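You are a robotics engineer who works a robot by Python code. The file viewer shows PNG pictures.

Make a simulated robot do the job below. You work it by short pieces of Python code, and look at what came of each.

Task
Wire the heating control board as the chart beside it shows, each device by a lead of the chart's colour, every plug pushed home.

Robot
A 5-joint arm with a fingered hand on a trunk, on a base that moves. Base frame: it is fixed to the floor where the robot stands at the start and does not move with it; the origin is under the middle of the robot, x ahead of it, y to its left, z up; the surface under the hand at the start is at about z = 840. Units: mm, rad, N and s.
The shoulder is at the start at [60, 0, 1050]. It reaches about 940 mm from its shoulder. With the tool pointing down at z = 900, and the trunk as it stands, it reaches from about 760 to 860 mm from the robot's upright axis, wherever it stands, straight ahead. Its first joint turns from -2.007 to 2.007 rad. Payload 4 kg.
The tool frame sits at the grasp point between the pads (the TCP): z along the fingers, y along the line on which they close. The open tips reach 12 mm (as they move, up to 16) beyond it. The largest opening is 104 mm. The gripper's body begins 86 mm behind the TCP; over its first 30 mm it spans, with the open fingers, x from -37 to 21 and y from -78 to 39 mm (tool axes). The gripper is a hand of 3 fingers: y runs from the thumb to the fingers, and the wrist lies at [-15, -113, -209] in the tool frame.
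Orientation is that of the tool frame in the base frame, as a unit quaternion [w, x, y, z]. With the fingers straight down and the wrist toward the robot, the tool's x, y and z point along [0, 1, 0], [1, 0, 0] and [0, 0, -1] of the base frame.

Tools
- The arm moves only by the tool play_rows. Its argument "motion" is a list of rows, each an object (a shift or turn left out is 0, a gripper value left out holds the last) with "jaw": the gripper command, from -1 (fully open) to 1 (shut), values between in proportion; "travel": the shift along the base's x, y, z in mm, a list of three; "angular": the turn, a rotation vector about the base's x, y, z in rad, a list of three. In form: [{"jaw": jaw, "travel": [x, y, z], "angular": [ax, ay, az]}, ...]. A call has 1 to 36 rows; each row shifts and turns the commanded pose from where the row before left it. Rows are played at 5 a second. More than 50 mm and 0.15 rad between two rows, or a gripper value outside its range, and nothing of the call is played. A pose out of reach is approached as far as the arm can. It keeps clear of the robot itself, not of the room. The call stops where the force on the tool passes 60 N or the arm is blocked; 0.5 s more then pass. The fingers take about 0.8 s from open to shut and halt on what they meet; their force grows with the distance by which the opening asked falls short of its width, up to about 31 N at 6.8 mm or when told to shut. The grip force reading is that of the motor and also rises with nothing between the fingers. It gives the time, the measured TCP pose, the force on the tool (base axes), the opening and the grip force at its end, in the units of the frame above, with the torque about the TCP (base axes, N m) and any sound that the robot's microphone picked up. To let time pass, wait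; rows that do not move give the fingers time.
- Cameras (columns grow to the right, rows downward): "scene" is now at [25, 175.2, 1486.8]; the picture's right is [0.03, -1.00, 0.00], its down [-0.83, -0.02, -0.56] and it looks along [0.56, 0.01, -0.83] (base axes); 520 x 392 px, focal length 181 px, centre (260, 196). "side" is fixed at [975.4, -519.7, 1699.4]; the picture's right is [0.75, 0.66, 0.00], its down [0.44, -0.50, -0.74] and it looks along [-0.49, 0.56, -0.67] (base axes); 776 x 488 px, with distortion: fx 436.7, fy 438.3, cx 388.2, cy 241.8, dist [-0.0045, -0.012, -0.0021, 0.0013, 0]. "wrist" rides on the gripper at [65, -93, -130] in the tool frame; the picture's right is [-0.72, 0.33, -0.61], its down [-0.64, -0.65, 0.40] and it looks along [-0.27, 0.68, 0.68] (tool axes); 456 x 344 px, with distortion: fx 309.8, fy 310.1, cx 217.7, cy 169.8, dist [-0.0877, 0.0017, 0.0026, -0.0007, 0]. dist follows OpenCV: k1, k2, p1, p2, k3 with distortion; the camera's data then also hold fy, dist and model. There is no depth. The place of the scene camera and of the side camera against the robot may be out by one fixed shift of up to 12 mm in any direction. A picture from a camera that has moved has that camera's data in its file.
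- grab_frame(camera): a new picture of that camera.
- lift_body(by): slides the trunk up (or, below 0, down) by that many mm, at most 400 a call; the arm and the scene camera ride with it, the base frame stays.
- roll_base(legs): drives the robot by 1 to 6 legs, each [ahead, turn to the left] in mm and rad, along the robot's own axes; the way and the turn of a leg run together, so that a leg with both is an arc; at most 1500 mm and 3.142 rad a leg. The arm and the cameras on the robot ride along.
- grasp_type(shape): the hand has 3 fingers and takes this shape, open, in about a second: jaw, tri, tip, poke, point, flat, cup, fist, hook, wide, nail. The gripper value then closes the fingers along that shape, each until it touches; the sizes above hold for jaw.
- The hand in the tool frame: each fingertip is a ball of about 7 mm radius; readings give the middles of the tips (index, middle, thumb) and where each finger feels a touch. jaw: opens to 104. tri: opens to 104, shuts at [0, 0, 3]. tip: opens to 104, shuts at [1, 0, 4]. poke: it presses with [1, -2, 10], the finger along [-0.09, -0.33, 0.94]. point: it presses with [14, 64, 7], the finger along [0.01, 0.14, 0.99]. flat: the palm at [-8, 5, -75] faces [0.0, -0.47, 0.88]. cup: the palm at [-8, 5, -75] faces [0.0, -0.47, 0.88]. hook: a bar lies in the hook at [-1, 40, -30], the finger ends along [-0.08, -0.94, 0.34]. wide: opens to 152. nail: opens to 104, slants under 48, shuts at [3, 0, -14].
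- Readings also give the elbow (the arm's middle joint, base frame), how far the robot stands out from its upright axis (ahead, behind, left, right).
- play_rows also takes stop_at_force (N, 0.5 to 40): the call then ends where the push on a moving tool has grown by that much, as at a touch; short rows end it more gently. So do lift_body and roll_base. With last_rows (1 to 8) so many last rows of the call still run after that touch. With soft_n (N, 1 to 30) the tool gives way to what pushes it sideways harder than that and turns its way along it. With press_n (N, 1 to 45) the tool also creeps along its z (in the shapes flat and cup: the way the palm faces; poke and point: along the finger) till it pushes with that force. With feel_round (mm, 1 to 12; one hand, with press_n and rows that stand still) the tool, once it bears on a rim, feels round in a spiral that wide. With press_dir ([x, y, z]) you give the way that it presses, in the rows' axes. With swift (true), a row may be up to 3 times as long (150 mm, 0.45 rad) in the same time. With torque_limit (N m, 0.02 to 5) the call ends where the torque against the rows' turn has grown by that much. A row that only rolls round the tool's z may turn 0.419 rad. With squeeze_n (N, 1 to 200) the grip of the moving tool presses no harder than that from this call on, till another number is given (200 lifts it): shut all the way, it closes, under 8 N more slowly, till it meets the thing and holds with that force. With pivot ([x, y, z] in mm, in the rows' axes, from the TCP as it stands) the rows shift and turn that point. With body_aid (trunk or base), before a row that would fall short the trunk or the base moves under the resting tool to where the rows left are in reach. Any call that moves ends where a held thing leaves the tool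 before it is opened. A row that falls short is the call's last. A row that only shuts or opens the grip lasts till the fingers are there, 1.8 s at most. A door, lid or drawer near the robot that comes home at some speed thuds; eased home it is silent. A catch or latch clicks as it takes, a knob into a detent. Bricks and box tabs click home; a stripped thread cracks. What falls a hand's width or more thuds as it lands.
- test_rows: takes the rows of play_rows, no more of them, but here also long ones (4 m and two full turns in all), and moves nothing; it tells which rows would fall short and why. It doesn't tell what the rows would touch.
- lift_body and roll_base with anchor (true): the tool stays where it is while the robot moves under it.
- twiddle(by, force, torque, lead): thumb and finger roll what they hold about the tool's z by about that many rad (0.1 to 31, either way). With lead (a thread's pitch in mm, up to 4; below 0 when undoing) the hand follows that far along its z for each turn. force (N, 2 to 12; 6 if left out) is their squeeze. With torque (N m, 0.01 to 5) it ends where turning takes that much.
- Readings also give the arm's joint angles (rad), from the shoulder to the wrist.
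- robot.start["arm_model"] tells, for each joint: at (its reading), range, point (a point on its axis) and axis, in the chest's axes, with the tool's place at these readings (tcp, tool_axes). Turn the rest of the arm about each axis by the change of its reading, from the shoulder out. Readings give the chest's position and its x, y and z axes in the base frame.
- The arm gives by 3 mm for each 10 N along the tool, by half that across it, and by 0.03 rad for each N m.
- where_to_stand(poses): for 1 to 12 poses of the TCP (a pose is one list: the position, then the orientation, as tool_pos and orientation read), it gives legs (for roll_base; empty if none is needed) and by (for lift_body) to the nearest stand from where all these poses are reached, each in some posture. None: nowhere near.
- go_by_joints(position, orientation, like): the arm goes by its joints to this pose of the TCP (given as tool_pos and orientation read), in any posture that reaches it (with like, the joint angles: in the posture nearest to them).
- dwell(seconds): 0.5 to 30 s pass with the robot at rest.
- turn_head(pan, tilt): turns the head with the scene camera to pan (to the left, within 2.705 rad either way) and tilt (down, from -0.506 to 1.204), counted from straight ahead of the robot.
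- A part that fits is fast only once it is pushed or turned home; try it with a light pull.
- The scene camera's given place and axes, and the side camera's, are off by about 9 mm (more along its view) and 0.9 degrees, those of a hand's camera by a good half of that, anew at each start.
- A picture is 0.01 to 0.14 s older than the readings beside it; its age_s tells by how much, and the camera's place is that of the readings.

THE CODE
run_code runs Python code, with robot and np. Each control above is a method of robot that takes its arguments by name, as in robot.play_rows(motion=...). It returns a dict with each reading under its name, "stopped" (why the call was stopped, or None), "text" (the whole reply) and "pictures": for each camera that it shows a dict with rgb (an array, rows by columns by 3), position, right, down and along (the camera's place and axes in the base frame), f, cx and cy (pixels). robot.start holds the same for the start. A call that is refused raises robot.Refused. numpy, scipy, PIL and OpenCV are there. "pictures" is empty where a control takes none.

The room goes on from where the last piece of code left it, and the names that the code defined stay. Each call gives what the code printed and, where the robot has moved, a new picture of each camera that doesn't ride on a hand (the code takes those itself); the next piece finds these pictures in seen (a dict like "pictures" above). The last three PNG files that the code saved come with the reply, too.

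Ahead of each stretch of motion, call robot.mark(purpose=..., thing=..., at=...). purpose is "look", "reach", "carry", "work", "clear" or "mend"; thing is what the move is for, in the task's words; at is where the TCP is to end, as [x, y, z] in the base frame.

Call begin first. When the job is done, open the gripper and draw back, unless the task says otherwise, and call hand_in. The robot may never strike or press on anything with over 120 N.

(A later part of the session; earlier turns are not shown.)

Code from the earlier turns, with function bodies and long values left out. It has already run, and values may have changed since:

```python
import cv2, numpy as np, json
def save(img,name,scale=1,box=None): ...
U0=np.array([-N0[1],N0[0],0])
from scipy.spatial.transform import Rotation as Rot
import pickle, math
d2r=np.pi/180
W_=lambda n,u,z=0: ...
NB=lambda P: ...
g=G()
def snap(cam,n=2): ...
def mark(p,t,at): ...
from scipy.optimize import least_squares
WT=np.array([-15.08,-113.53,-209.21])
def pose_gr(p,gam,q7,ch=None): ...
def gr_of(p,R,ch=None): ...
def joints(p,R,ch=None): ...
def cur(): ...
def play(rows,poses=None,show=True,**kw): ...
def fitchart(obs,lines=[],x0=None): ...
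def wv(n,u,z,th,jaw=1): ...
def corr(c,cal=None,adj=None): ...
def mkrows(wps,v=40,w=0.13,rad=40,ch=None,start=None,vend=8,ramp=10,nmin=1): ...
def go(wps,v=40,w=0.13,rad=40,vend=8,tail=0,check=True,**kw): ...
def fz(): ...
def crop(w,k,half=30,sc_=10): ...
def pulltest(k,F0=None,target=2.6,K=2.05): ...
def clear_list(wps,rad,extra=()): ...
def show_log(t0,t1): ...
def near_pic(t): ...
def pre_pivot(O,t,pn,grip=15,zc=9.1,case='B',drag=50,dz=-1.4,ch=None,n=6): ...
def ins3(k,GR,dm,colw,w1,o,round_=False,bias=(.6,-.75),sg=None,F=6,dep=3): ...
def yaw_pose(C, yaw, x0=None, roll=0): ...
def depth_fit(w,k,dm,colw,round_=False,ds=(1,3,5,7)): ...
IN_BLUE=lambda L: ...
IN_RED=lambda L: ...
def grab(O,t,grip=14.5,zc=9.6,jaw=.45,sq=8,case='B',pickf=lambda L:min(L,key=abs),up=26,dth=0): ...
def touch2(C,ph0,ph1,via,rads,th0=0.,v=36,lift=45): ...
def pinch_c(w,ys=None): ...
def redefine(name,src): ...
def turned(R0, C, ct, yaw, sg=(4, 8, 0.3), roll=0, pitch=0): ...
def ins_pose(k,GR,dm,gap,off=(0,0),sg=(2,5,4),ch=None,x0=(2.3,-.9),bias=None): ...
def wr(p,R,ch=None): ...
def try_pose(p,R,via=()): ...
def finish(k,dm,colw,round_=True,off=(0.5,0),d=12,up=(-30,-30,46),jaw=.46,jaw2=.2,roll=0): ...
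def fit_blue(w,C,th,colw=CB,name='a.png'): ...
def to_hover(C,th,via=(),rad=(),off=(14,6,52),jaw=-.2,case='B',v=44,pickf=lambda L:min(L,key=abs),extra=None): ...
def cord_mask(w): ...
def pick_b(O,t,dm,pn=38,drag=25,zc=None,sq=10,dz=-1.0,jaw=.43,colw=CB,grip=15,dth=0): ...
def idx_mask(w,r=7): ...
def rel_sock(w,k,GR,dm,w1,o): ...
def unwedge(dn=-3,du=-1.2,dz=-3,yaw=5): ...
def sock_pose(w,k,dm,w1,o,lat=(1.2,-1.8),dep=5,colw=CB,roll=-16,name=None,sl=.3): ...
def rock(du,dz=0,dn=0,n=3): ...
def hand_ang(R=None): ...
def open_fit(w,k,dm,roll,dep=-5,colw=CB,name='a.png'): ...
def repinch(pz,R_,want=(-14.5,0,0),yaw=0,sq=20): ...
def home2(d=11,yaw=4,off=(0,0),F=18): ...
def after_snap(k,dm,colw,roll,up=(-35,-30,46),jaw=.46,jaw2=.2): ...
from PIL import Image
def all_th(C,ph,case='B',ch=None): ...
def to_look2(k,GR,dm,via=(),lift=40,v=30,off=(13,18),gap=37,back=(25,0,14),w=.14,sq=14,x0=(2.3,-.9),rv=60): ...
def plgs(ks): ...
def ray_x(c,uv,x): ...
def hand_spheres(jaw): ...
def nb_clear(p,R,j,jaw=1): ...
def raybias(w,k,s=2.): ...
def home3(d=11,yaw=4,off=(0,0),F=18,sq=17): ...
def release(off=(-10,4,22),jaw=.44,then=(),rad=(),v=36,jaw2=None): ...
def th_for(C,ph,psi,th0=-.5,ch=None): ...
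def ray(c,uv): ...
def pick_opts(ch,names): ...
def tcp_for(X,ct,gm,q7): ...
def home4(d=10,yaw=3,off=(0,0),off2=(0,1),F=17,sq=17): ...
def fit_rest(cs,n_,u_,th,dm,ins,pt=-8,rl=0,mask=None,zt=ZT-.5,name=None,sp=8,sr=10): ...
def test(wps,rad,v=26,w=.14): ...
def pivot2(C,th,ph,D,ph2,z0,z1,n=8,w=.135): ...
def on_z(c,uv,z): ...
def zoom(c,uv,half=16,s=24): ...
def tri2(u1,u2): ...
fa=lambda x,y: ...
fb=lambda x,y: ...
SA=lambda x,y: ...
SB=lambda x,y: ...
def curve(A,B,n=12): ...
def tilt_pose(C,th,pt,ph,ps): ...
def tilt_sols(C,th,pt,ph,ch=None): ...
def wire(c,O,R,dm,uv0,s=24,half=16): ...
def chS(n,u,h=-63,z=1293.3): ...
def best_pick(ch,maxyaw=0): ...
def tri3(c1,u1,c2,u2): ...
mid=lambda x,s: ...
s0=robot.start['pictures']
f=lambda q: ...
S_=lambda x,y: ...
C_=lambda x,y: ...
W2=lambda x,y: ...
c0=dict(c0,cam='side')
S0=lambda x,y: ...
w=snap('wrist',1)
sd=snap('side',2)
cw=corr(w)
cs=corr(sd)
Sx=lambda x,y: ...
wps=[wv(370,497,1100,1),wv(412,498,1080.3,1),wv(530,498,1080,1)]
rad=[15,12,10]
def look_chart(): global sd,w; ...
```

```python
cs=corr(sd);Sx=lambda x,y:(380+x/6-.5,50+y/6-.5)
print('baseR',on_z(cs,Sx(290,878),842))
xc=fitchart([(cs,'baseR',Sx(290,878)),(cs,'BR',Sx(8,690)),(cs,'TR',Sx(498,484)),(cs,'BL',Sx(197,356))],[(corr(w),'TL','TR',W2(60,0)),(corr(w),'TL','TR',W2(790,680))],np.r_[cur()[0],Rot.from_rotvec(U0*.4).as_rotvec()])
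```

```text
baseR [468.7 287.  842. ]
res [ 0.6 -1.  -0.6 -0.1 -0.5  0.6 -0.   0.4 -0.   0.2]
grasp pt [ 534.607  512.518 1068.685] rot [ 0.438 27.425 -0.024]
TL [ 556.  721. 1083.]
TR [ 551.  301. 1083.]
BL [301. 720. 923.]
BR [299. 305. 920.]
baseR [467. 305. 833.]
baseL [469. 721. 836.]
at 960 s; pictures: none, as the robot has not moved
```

```python
wps=[]
for s in np.linspace(0,1,7)[1:]:
    a_=(14.3+(-11.6-14.3)*s)*d2r;R_=246.3-3*s;wps.append(wv(469+R_*math.sin(a_),498,842+R_*math.cos(a_),1))
mark('mend',g.thing,wps[-1][0])
go(wps,v=12,w=.06,rad=8,vend=4,tail=2)
look_chart()
```

```text
t 962.7 stop: None | tcp nuz [ 421.2  498.1 1081.4] F nuz [ 0.7 -0.1 -1.3] w 0.8 gf 18.0 | base [  53.8  183.4 1293.1] 34.5 q [-0.045  0.496  1.986  0.66   0.632]
   >> mean force: [-0.06, 0.41, -0.95] | touch: [[5.0, 1.1, 4.5], [-10.8, -0.2, 4.2], [-0.2, -3.4, 1.9]] | joints allow a turn about the tool's z of: [0.0, 0.0]
   err nuz [1.1 0.1 1.1] rot [-0.08  0.12 -0.01]
at 963 s; pictures: scene, side, a.png, b.png
```

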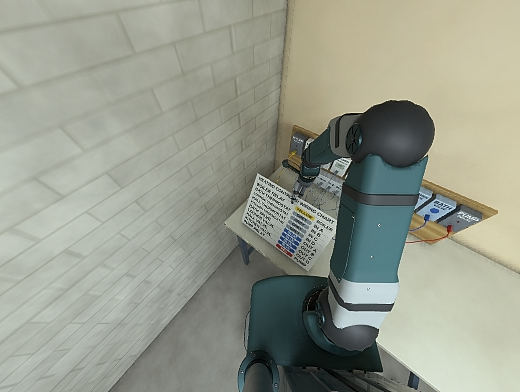

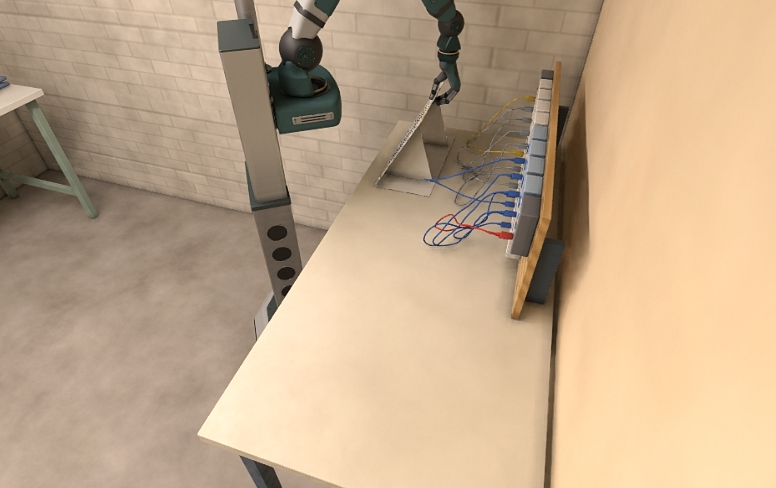

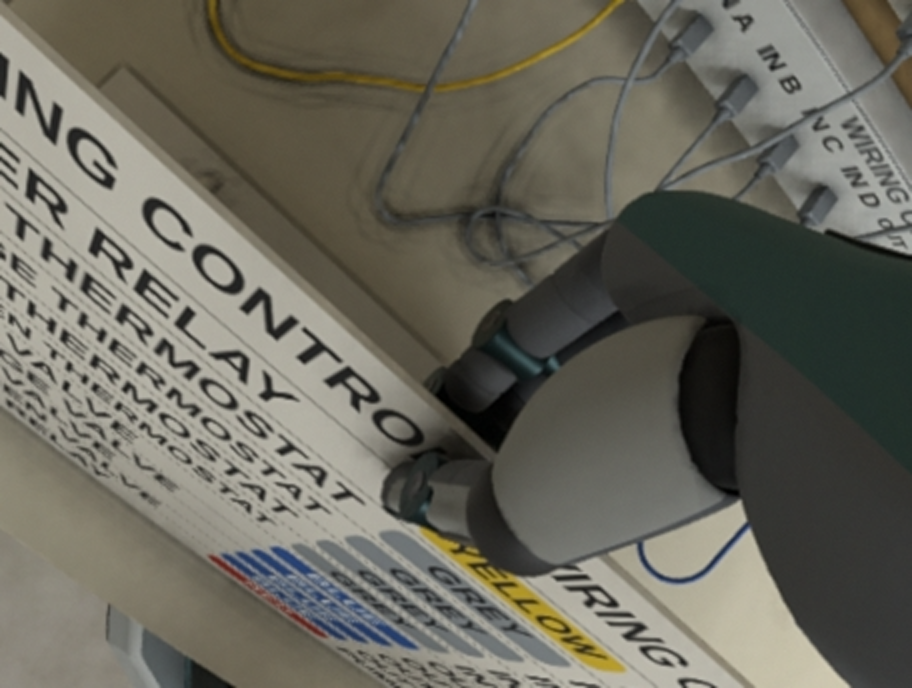

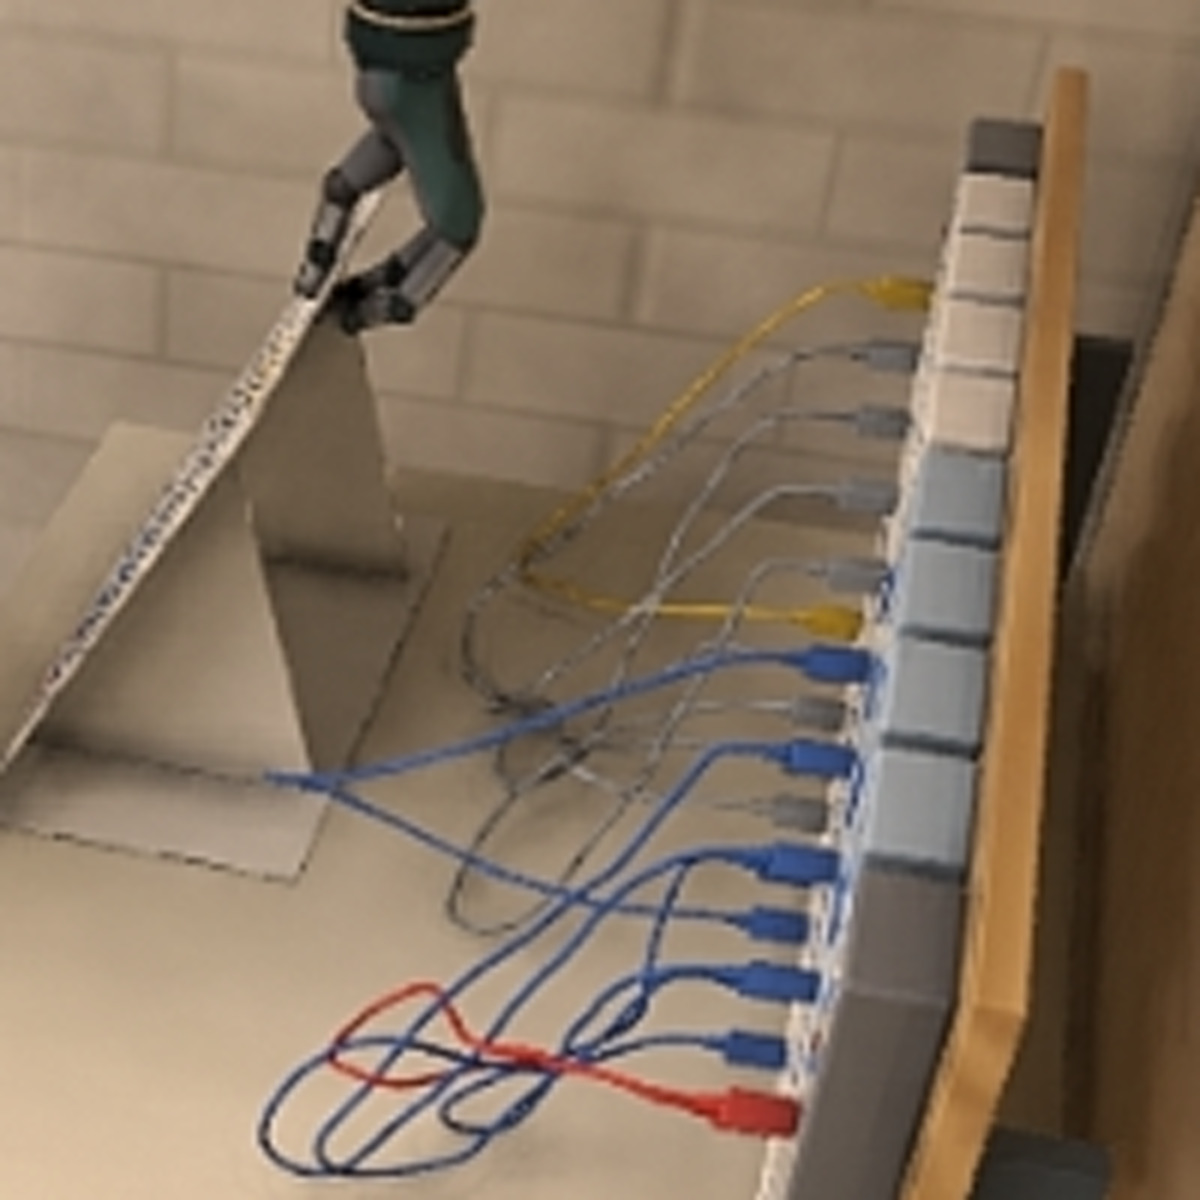

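```python
cs=corr(sd)
for nm,uv in (('gusset R rear foot',(313,783)),('gusset L rear foot',(408,578)),('plate R rear',(298,882)),('plate L rear',(450,525))): print(nm,on_z(cs,Sx(*uv),843))
FN=W_(260,0,-152);FN/=np.linalg.norm(FN)   # inward normal of the card
def jaw_spheres():
    ch=lambda pts:[np.array(a)*(1-t)+np.array(b)*t for a,b in zip(pts[:-1],pts[1:]) for t in(0,.33,.66)]+[np.array(pts[-1])]
    S_=ch([(6,59,3,7),(6,63,-12,8),(8,60,-35,9),(9,29,-75,13)])+ch([(-11,59,4,7),(-12,63,-12,8),(-15,60,-35,9),(-17,28,-75,13)])
    S_+=ch([(0,-60,2,8),(1,-58,-20,9),(4,-52,-52,13),(5,-35,-90,22)])+ch([(-8,16,-88,26),(-12,-30,-122,30),(-15,-65,-145,42),(-15,-113.5,-209,48)])+[np.array((69,-103,-141,24))]
    return np.array(S_,float)
JS=jaw_spheres()
def card_gap(p,R,nf):
    P=p+JS[:,:3]@R.T;return -(P-W_(nf,0,842))@FN-JS[:,3]
def push_pose(nf,uc,gam,zlow=864,gap=0):
    # nf: n of the card's foot; both tips on the face, lowest tip at zlow, mean contact at uc
    def f(x):
        p=W_(*x[:3]);R=pose_gr(p,gam,x[3]);gp=card_gap(p,R,nf);P=p+JS[[0,10,20],:3]@R.T
        return [min(gp[0],gp[10])-gap,gp[20]-gap,min(P[:,2])-zlow,(P[1]+P[2])@U0/2-uc]
    s=least_squares(f,[nf+15,uc,895,-1.1]);p=W_(*s.x[:3]);return (p,gam,s.x[3],-1)
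for nf in (279,400,505):
  for gam in (np.pi,np.pi-.25,np.pi-.5):
    e=push_pose(nf,495,gam);R=pose_gr(*e[:3]);gp=card_gap(e[0],R,nf);P=e[0]+JS[[0,10,20],:3]@R.T
    print(nf,round(gam,2),NB(e[0]).round(),'q',joints(e[0],R)[0].round(2),'tips',[NB(x).round().tolist() for x in P],'gaps',gp[[0,10,20]].round(1),'others',np.delete(gp,[0,1,10,11,20,21]).min().round(1),'wrist',NB(e[0]+R@WT).round())
```

```text
gusset R rear foot [461.  378.9 843. ]
gusset L rear foot [469.  621.8 843. ]
plate R rear [474.  283.4 843. ]
plate L rear [482.4 697.1 843. ]
279 3.14 [299. 494. 903.] q [-0.43  0.87  2.14  0.13 -1.11] tips [[269.0, 529.0, 865.0], [284.0, 537.0, 864.0], [325.0, 453.0, 937.0]] gaps [13. -0.  0.] others 6.3 wrist [ 292.  532. 1138.]
279 2.89 [296. 494. 897.] q [-0.43  0.85  2.32 -0.28 -1.1 ] tips [[271.0, 536.0, 864.0], [285.0, 545.0, 867.0], [318.0, 445.0, 925.0]] gaps [11.1 -0.  -0. ] others 7.5 wrist [ 259.  481. 1132.]
279 2.64 [291. 494. 888.] q [-0.44  0.94  2.44 -0.74 -1.02] tips [[273.0, 545.0, 864.0], [287.0, 551.0, 870.0], [307.0, 439.0, 906.0]] gaps [ 9.6  0.  -0. ] others 8.2 wrist [ 229.  431. 1110.]
400 3.14 [420. 494. 903.] q [-0.19  0.94  1.89  0.32 -1.35] tips [[390.0, 529.0, 865.0], [405.0, 537.0, 864.0], [446.0, 453.0, 937.0]] gaps [13.  0.  0.] others 6.3 wrist [ 413.  532. 1138.]
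400 2.89 [419. 493. 901.] q [-0.19  0.89  2.1  -0.09 -1.44] tips [[393.0, 532.0, 864.0], [407.0, 542.0, 867.0], [444.0, 448.0, 933.0]] gaps [10.  0.  0.] others 8.0 wrist [ 368.  488. 1134.]
400 2.64 [419. 493. 899.] q [-0.2   0.92  2.25 -0.53 -1.51] tips [[397.0, 536.0, 864.0], [409.0, 545.0, 871.0], [441.0, 445.0, 927.0]] gaps [ 6.5 -0.  -0. ] others 9.2 wrist [ 326.  447. 1114.]
505 3.14 [525. 494. 903.] q [-0.05  1.05  1.57  0.52 -1.5 ] tips [[495.0, 529.0, 865.0], [510.0, 537.0, 864.0], [551.0, 453.0, 937.0]] gaps [13. -0. -0.] others 6.3 wrist [ 518.  532. 1138.]
505 2.89 [526. 493. 903.] q [-0.05  0.97  1.83  0.1  -1.65] tips [[499.0, 529.0, 864.0], [512.0, 539.0, 867.0], [552.0, 451.0, 937.0]] gaps [ 9.4 -0.   0. ] others 8.3 wrist [ 467.  494. 1134.]
505 2.64 [530. 491. 907.] q [-0.05  0.96  2.02 -0.33 -1.92] tips [[505.0, 524.0, 864.0], [514.0, 537.0, 871.0], [556.0, 453.0, 946.0]] gaps [ 3.8 -0.   0. ] others 9.7 wrist [ 418.  455. 1115.]
at 963 s; pictures: none, as the robot has not moved
```

```python
NF=525.5-245;UC=454+40
p,R=cur();gm,q7,_=gr_of(p,R);g.cmd=None
e=push_pose(NF,UC-4,2.95,gap=10)
wps=[(p-R[:,2]*66,gm,q7,.3),(W_(385,496,1150),gm,q7*.75+e[2]*.25,.1),(W_(330,494,1040),(gm+e[1])/2,q7*.3+e[2]*.7,-.6),(e[0]+W_(8,0,40),e[1],e[2],-1),e];rad=[12,35,40,20,10]
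rows,poses=mkrows(wps,14,.06,rad,start=(p,R))
def card_dist(p,R,nf,jaw):
    J=JS.copy();f=(1-jaw)/2
    for i in (0,1,2,3,10,11,12,13): J[i,1]-=(1-f)*52
    for i in (4,5,6,14,15,16): J[i,1]-=(1-f)*28
    for i in (20,21,22,23): J[i,1]+=(1-f)*48
    P=p+J[:,:3]@R.T;up=W_(152,0,260)/301;d=P-W_(nf,0,842);s=np.clip(d@up,0,301);v=d-np.outer(s,up);v-=np.outer(v@U0,U0)
    return (np.linalg.norm(v,axis=1)-J[:,3]).min().round(),(P[:,2]-J[:,3]).min().round()
print([(card_dist(p_,R_,NF,r_['jaw'])) for (p_,R_),r_ in zip(poses,rows)][::2])
print(test(wps,rad,v=28,w=.145))
```

```text
[(np.float64(16.0), np.float64(1067.0)), (np.float64(22.0), np.float64(1089.0)), (np.float64(39.0), np.float64(1107.0)), (np.float64(25.0), np.float64(1110.0)), (np.float64(15.0), np.float64(1113.0)), (np.float64(15.0), np.float64(1117.0)), (np.float64(21.0), np.float64(1118.0)), (np.float64(8.0), np.float64(1102.0)), (np.float64(3.0), np.float64(1089.0)), (np.float64(4.0), np.float64(1076.0)), (np.float64(7.0), np.float64(1063.0)), (np.float64(10.0), np.float64(1050.0)), (np.float64(14.0), np.float64(1037.0)), (np.float64(18.0), np.float64(1024.0)), (np.float64(20.0), np.float64(1011.0)), (np.float64(18.0), np.float64(990.0)), (np.float64(19.0), np.float64(972.0)), (np.float64(20.0), np.float64(954.0)), (np.float64(21.0), np.float64(936.0)), (np.float64(22.0), np.float64(917.0)), (np.float64(21.0), np.float64(896.0)), (np.float64(14.0), np.float64(869.0))]
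(20, 'every row is in reach', [[-0.38, 0.6, 2.31, 0.08, -0.89], [-0.45, 0.85, 2.31, -0.21, -1.09]])
at 963 s; pictures: scene, side
```

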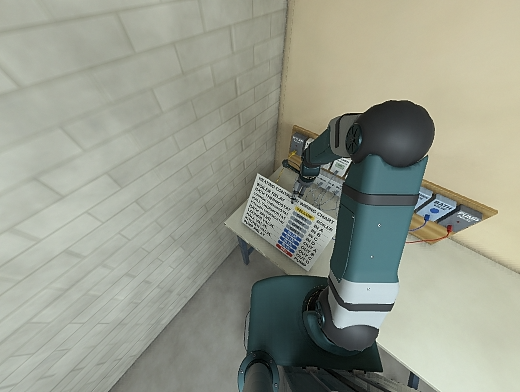

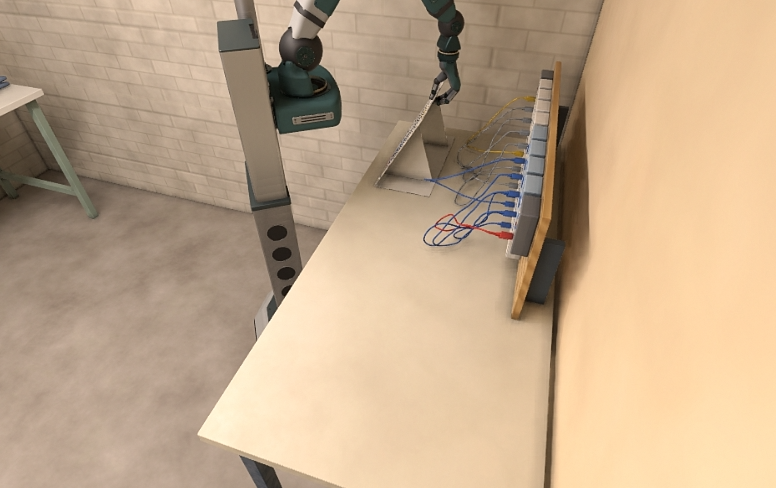

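```python
wps=[(p-R[:,2]*74,gm,q7,.3),(W_(358,496,1162),gm,q7*.7+e[2]*.3,.15),(W_(308,494,1040),(gm+e[1])/2,q7*.25+e[2]*.75,-.6),(e[0]+W_(2,0,45),e[1],e[2],-1),e];rad=[12,30,40,20,10]
rows,poses=mkrows(wps,14,.06,rad,start=(p,R))
dd=[int(card_dist(p_,R_,NF,r_['jaw'])[0]) for (p_,R_),r_ in zip(poses,rows)];print(dd);t=test(wps,rad,v=28,w=.145);print(t)
if min(dd[2:-2])>=14 and 'every' in t[1]:
    mark('reach',g.thing,e[0])
    play([{'jaw':.3}])
    g.cmd=None
    go(wps,v=28,w=.145,rad=rad,vend=6)
    look_chart();print(g.r['fingertips'])
```

```text
[16, 18, 22, 31, 43, 41, 34, 27, 23, 21, 22, 25, 30, 35, 38, 41, 34, 34, 33, 33, 34, 35, 36, 37, 38, 40, 41, 42, 42, 43, 44, 44, 41, 41, 40, 39, 37, 36, 35, 33, 32, 28, 22, 16, 10]
(21, 'every row is in reach', [[-0.39, 0.5, 2.31, 0.2, -0.79], [-0.45, 0.85, 2.31, -0.21, -1.09]])
t 964.0 stop: None | tcp nuz [ 420.9  497.9 1081.6] F nuz [-0.1 -0.4  0.5] w 36.8 gf 0.1 | base [  53.5  183.3 1293.1] 34.5 q [-0.045  0.497  1.984  0.661  0.63 ]
   >> mean force: [0.27, 0.19, -0.07] | joints allow a turn about the tool's z of: [0.0, 0.0]
t 968.7 stop: None | tcp nuz [287.3 487.  897.6] F nuz [0.6 0.8 0.1] w 102.0 gf 0.0 | base [  53.5  183.4 1293.2] 34.5 q [-0.45   0.85   2.309 -0.208 -1.086]
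   >> joints allow a turn about the tool's z of: [0.0, 0.0]
   err nuz [ 0.9 -1.6 -0.6] rot [-0.17  0.09 -0.06]
[[6.7, 59.0, 3.4], [-11.1, 58.6, 4.5], [-0.3, -60.0, 2.8]]
at 969 s; pictures: scene, side, a.png, b.png
```

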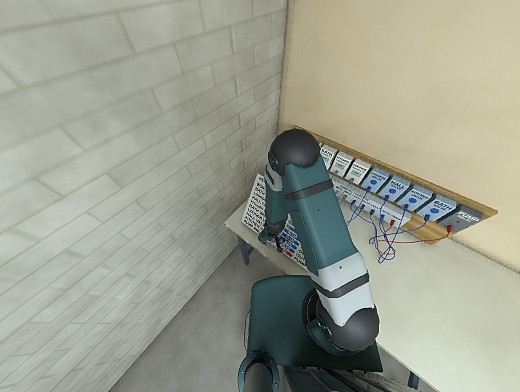

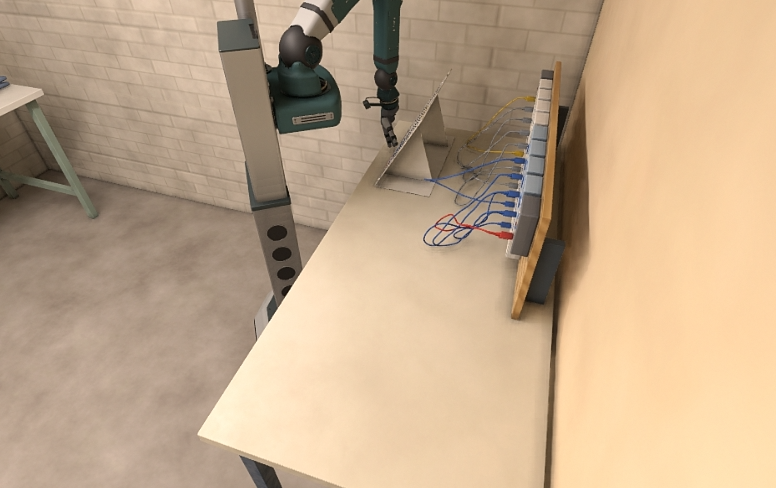

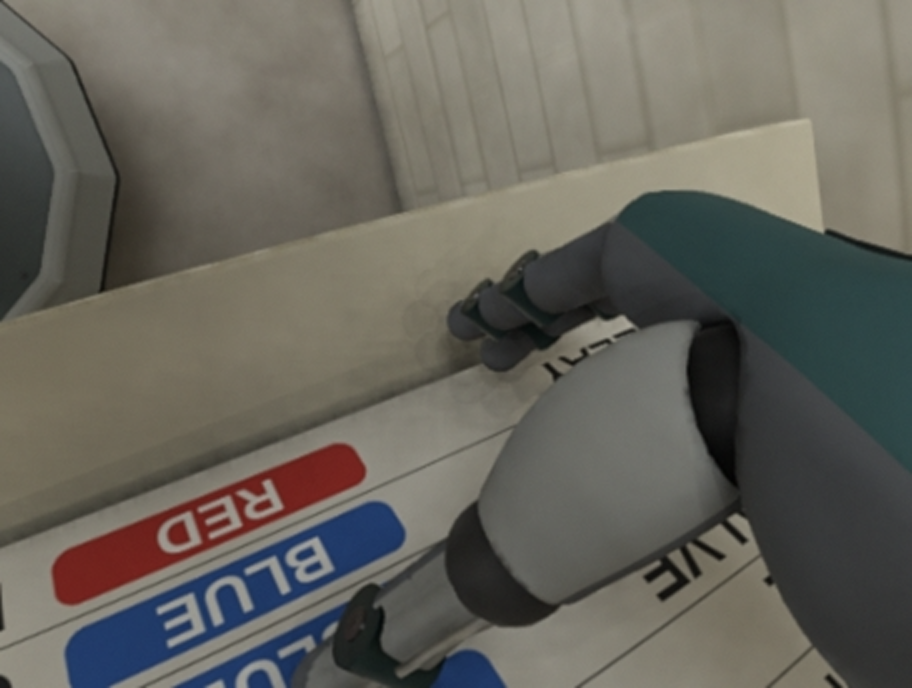

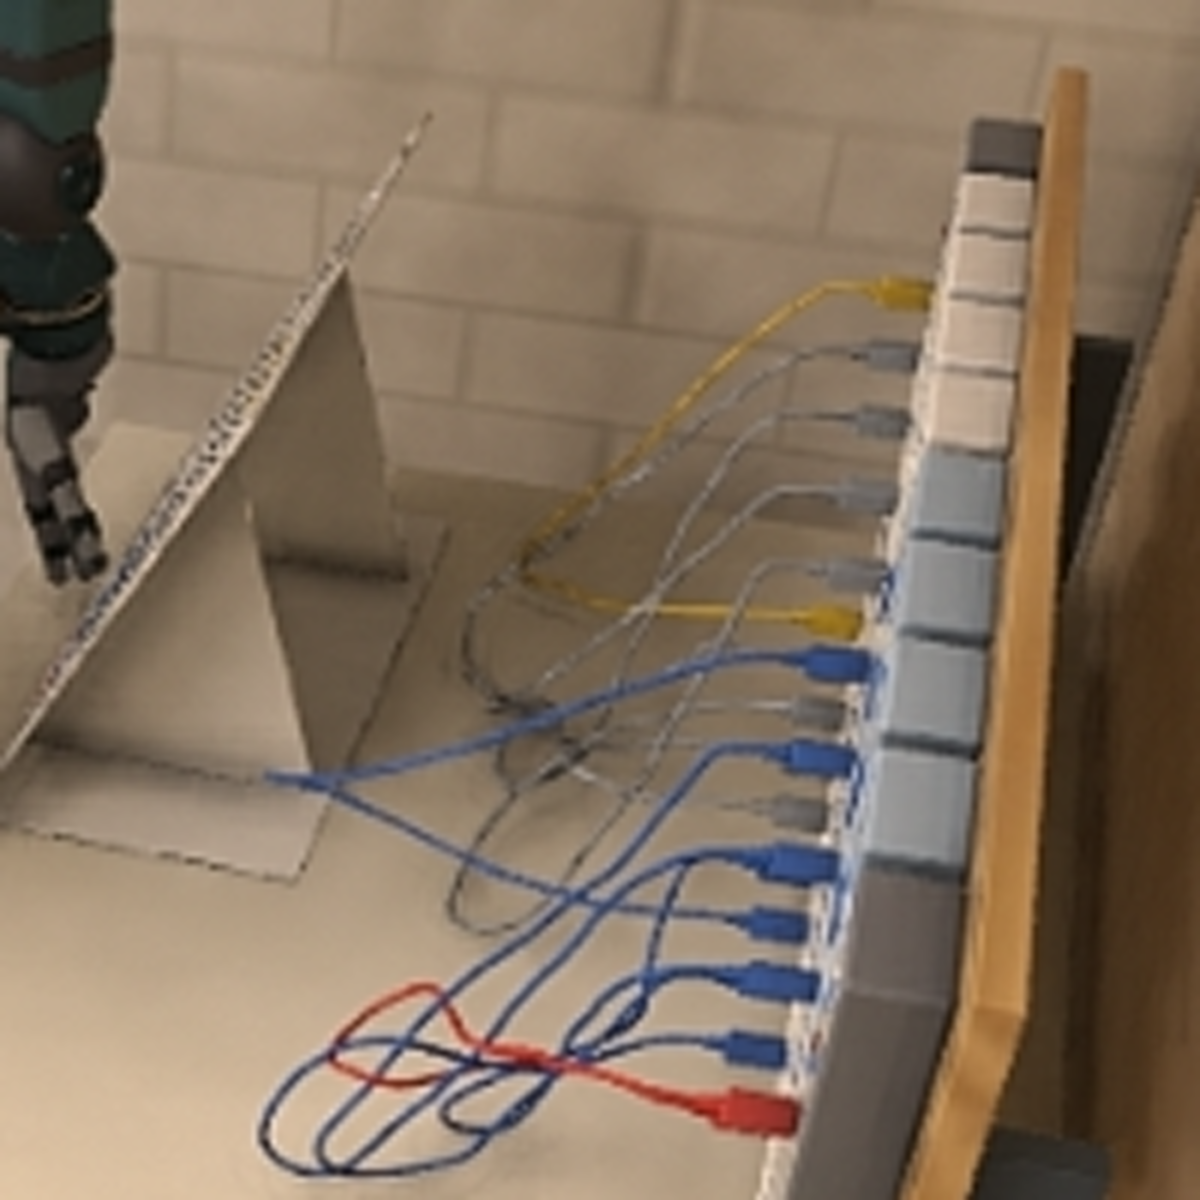

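```python
wps=[push_pose(nf,UC-4,2.95) for nf in (NF,320,360,410)]
mark('work',g.thing,push_pose(505,UC-18,2.95)[0])
go(wps,v=8,w=.05,rad=10,vend=5,stop_at_force=10)
look_chart();print(g.r['fingertips'])
```

```text
t 974.9 stop: None | tcp nuz [428.7 487.6 901.8] F nuz [-1.7 -0.7  0.5] w 95.3 gf 0.1 | base [  53.2  183.3 1293.2] 34.5 q [-0.169  0.895  2.044  0.012 -1.45 ]
   >> touch: [-, [-16.0, 62.4, 10.4], [-5.2, -64.6, 7.5]] | joints allow a turn about the tool's z of: [0.0, -0.349]
   err nuz [-0.7 -0.6  0.5] rot [-0.05  0.18  0.14]
[[6.7, 59.0, 3.4], [-12.2, 59.2, 4.3], [0.3, -58.6, 0.6]]
at 976 s; pictures: scene, side, a.png, b.png
```

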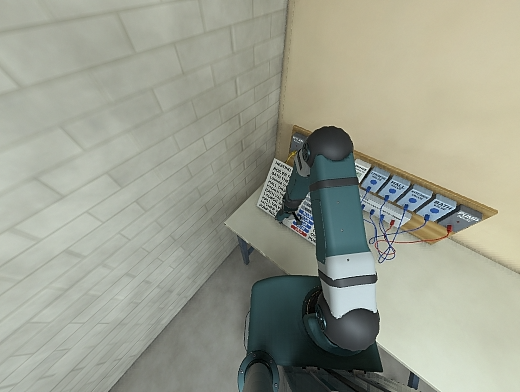

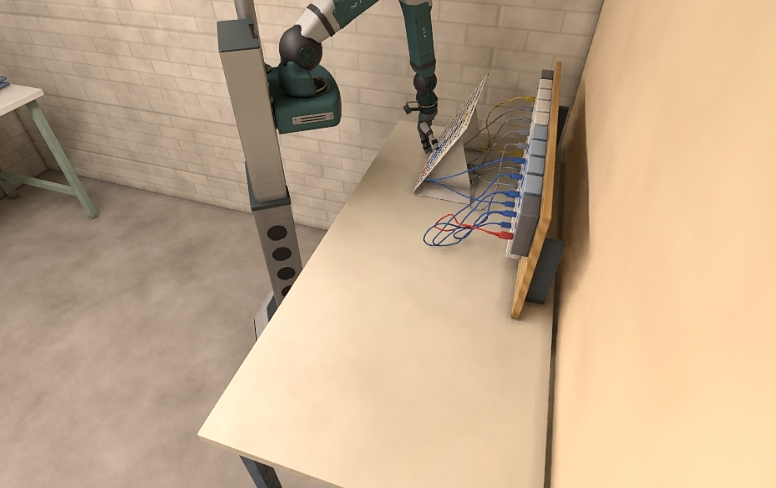

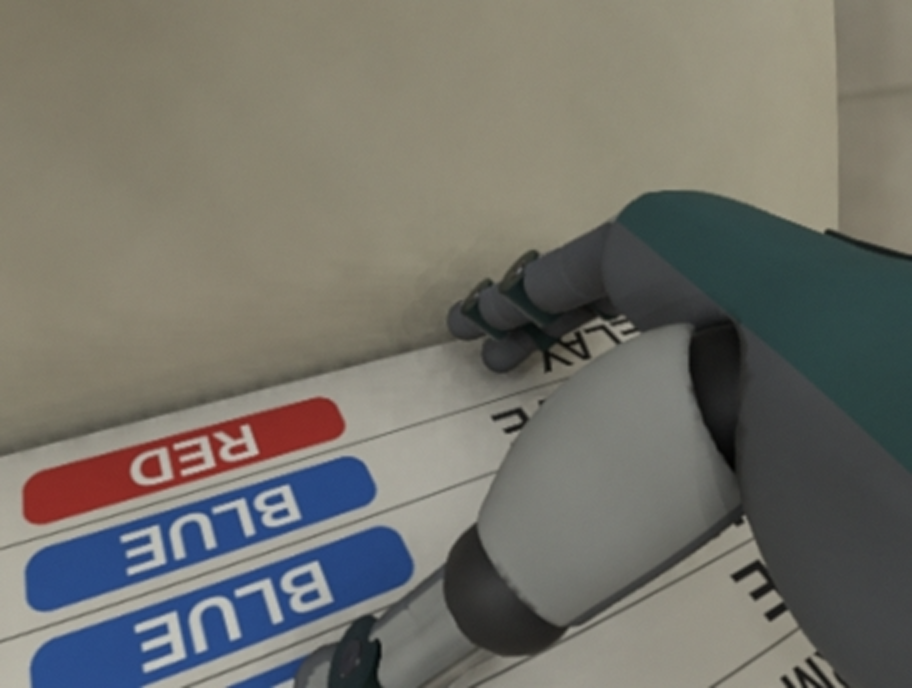

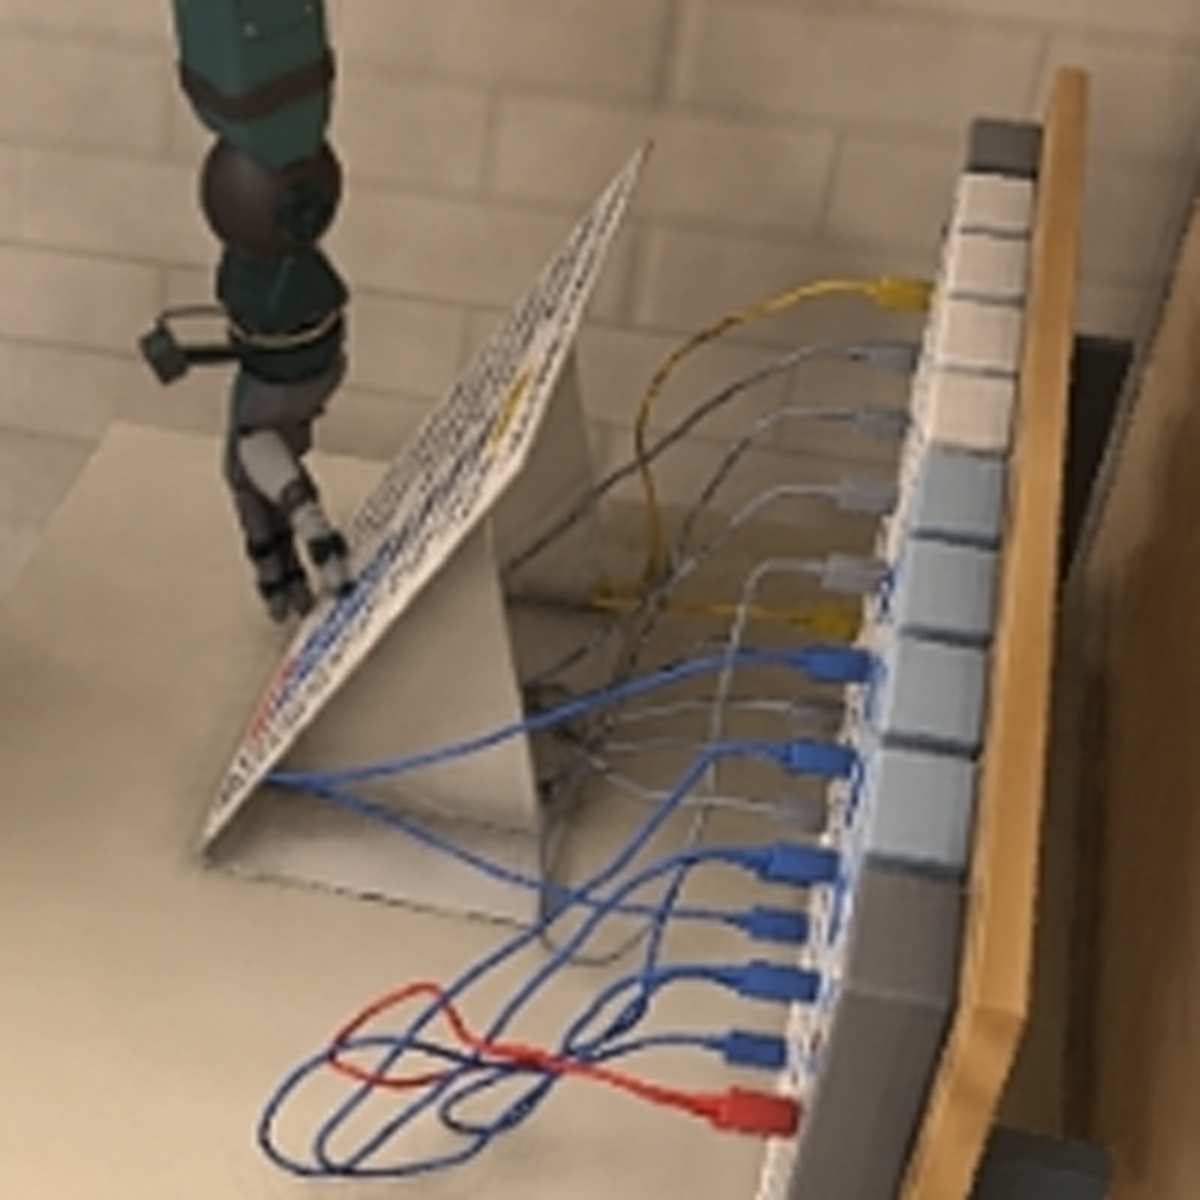

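```python
ORG={'BR':on_z(corr(c0),S0(246,748),843),'baseR':on_z(corr(c0),S0(511,801),843),'TL':on_z(corr(c0),S0(584,187),1102),'TR':on_z(corr(c0),S0(525,455),1102)}
def offs(**k_):
    for nm,uv in k_.items(): P=on_z(corr(sd),Sx(*uv),ORG[nm][2]);print(nm,P,'offset',(P-ORG[nm])[:2].round())
print(ORG);offs(BR=(203,850),baseR=(545,922),TL=(651,142),TR=(522,468))
```

```text
{'BR': array([531. , 249.1, 843. ]), 'baseR': array([718.2, 243.8, 843. ]), 'TL': array([ 683.6,  668.5, 1102. ]), 'TR': array([ 680.1,  245.5, 1102. ])}
BR [416.7 297.  843. ] offset [-114.   48.]
baseR [609.3 287.  843. ] offset [-109.   43.]
TL [ 572.5  706.3 1102. ] offset [-111.   38.]
TR [ 564.3  287.6 1102. ] offset [-116.   42.]
at 976 s; pictures: none, as the robot has not moved
```

```python
wps=[push_pose(448,UC-5,2.97),push_pose(478,UC-13,2.98),push_pose(503,UC-21,3.0)]
go(wps,v=7,w=.05,rad=10,vend=4,stop_at_force=8)
look_chart();print(g.r['fingertips'])
```

```text
t 982.1 stop: None | tcp nuz [523.3 471.7 903.4] F nuz [-1.2  1.   0.4] w 92.4 gf 0.0 | base [  53.2  183.4 1293.1] 34.5 q [-0.017  0.976  1.784  0.243 -1.613]
   >> touch: [-, -, [-5.9, -58.7, 9.1]] | joints allow a turn about the tool's z of: [0.175, -0.175]
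   err nuz [0.2 0.5 0.7] rot [ 0.01  0.13 -0.1 ]
[[6.7, 59.0, 3.4], [-10.9, 58.6, 3.2], [-0.4, -54.7, 0.4]]
at 983 s; pictures: scene, side, a.png, b.png
```

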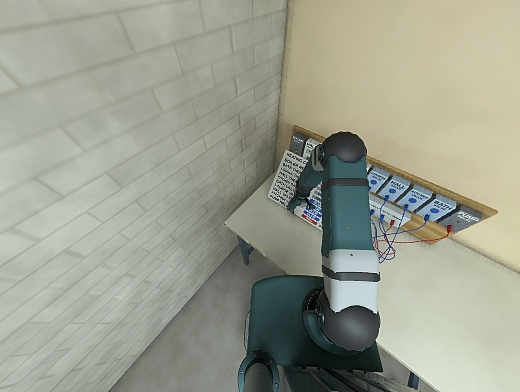

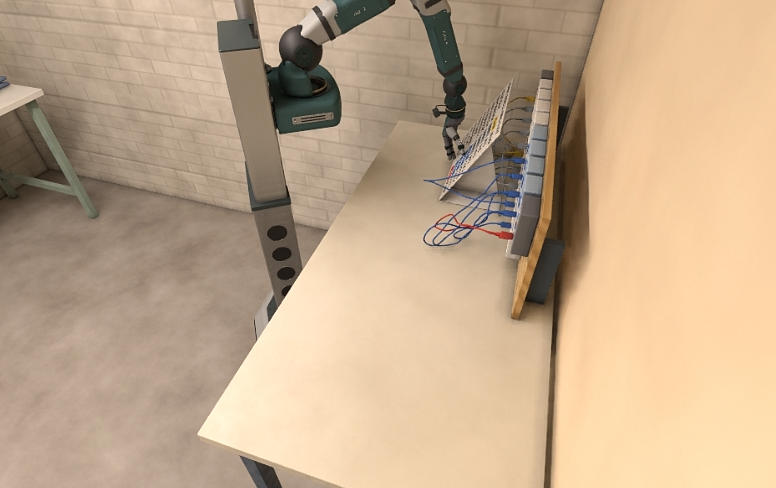

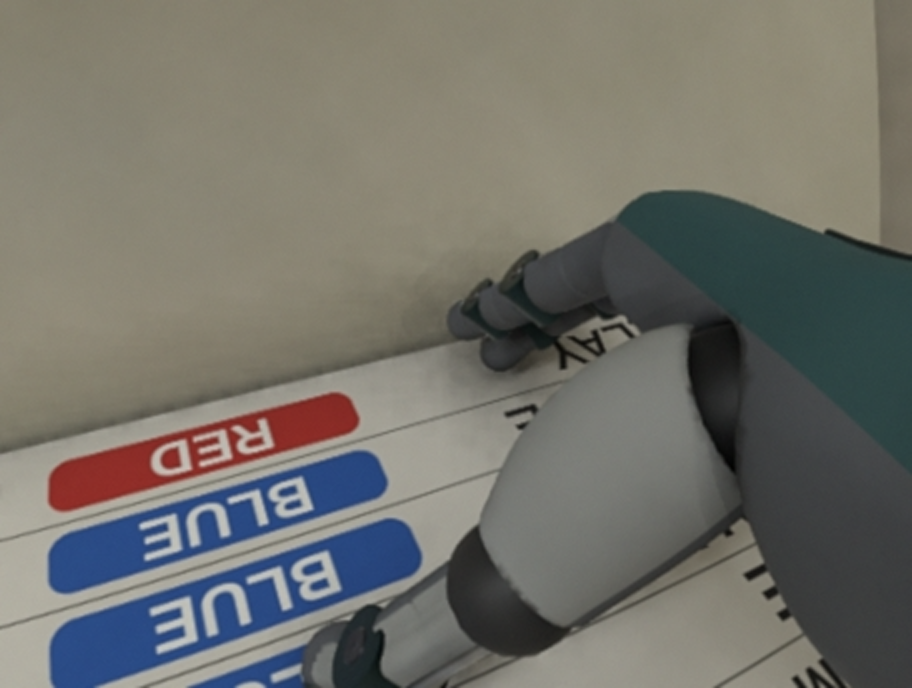

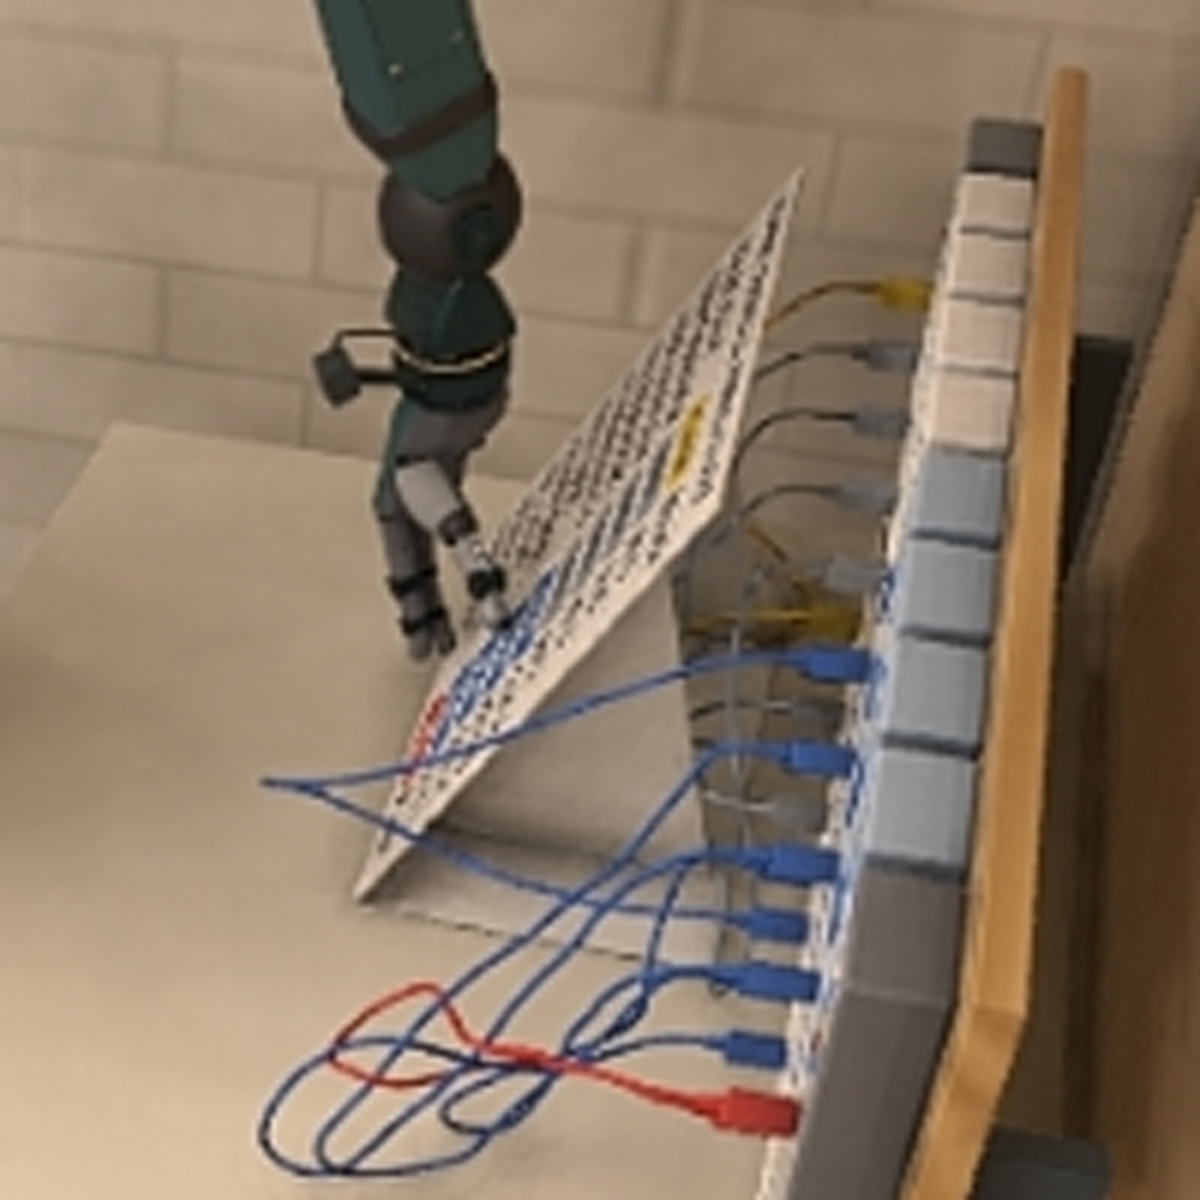

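```python
offs(BR=(355,897),TL=(804,166),TR=(722,512))
a=cv2.resize(s0['side']['rgb'][50:250,380:580],(900,900),interpolation=cv2.INTER_CUBIC);b=cv2.resize(sd['rgb'][50:250,380:580],(900,900),interpolation=cv2.INTER_CUBIC)
Image.fromarray(np.hstack([a,((a.astype(int)+b)//2).astype(np.uint8)])).save('c.png')
```

```text
BR [506.7 279.1 843. ] offset [-24.  30.]
TL [ 661.8  696.8 1102. ] offset [-22.  28.]
TR [ 660.1  272.7 1102. ] offset [-20.  27.]
at 983 s; pictures: c.png
```

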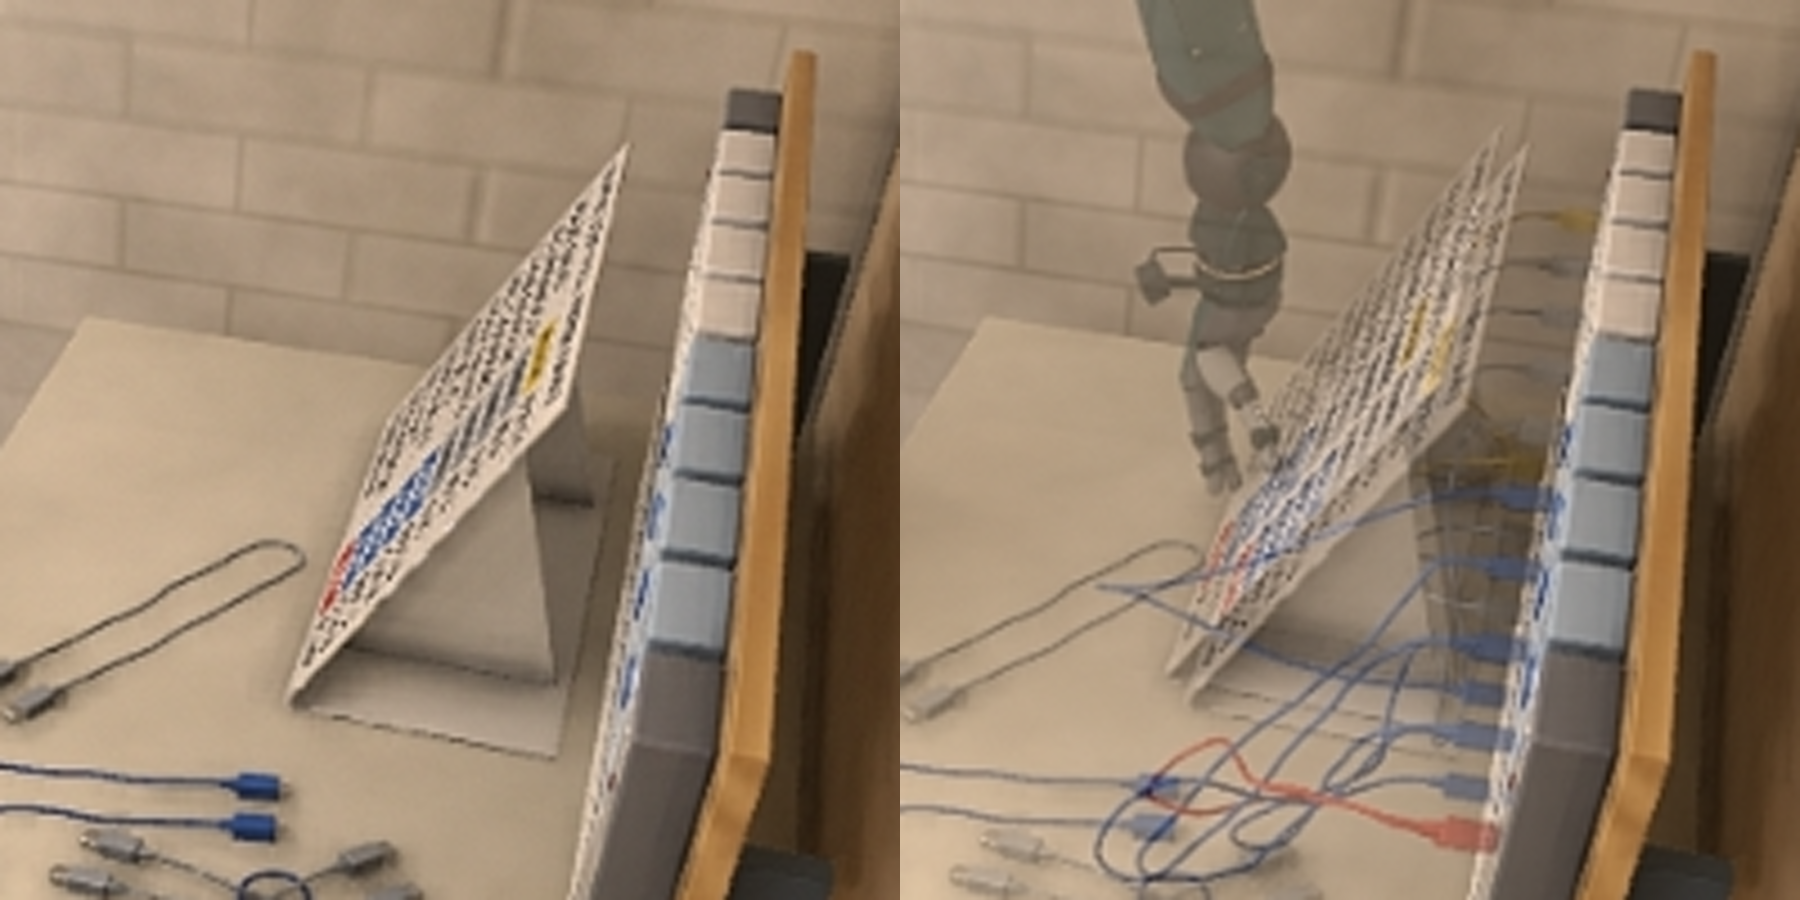

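```python
e=push_pose(513,UC-26,3.0)
r=go([e],v=5,w=.05,vend=3,stop_at_force=6)
p,R=cur();gm,q7,_=gr_of(p,R);g.cmd=None
wps=[(p+W_(-45,0,20),gm,q7,-1),(W_(420,470,1010),3.05,q7+.25,-1),(W_(400,450,1180),3.1,q7+.6,-1)];rad=[25,50,10]
print(test(wps,rad,v=30))
mark('clear',g.thing,wps[-1][0])
go(wps,v=30,w=.12,rad=rad,vend=8)
look_chart()
```

```text
t 986.1 stop: None | tcp nuz [532.2 467.5 902.3] F nuz [-1.9  0.4  1.5] w 98.4 gf 0.0 | base [  53.2  183.3 1293.2] 34.5 q [ 0.002  0.983  1.763  0.257 -1.632]
   >> touch: [-, [-15.5, 63.5, 11.2], -] | joints allow a turn about the tool's z of: [0.349, 0.0]
   err nuz [-1.1  1.3 -0.5] rot [ 0.06  0.16 -0.22]
(13, 'every row is in reach', [[-0.13, 0.32, 2.12, 0.65, -1.15], [-0.12, 0.2, 2.08, 0.82, -1.03]])
t 989.2 stop: None | tcp nuz [ 401.7  448.3 1179.9] F nuz [ 0.8 -0.5  0.3] w 97.6 gf 0.1 | base [  53.6  183.4 1293.1] 34.5 q [-0.119  0.19   2.091  0.812 -1.044]
   >> joints allow a turn about the tool's z of: [0.0, 0.0]
   err nuz [ 1.7 -1.7 -0.1] rot [ 0.26 -0.37  0.39]
at 990 s; pictures: scene, side, a.png, b.png
```

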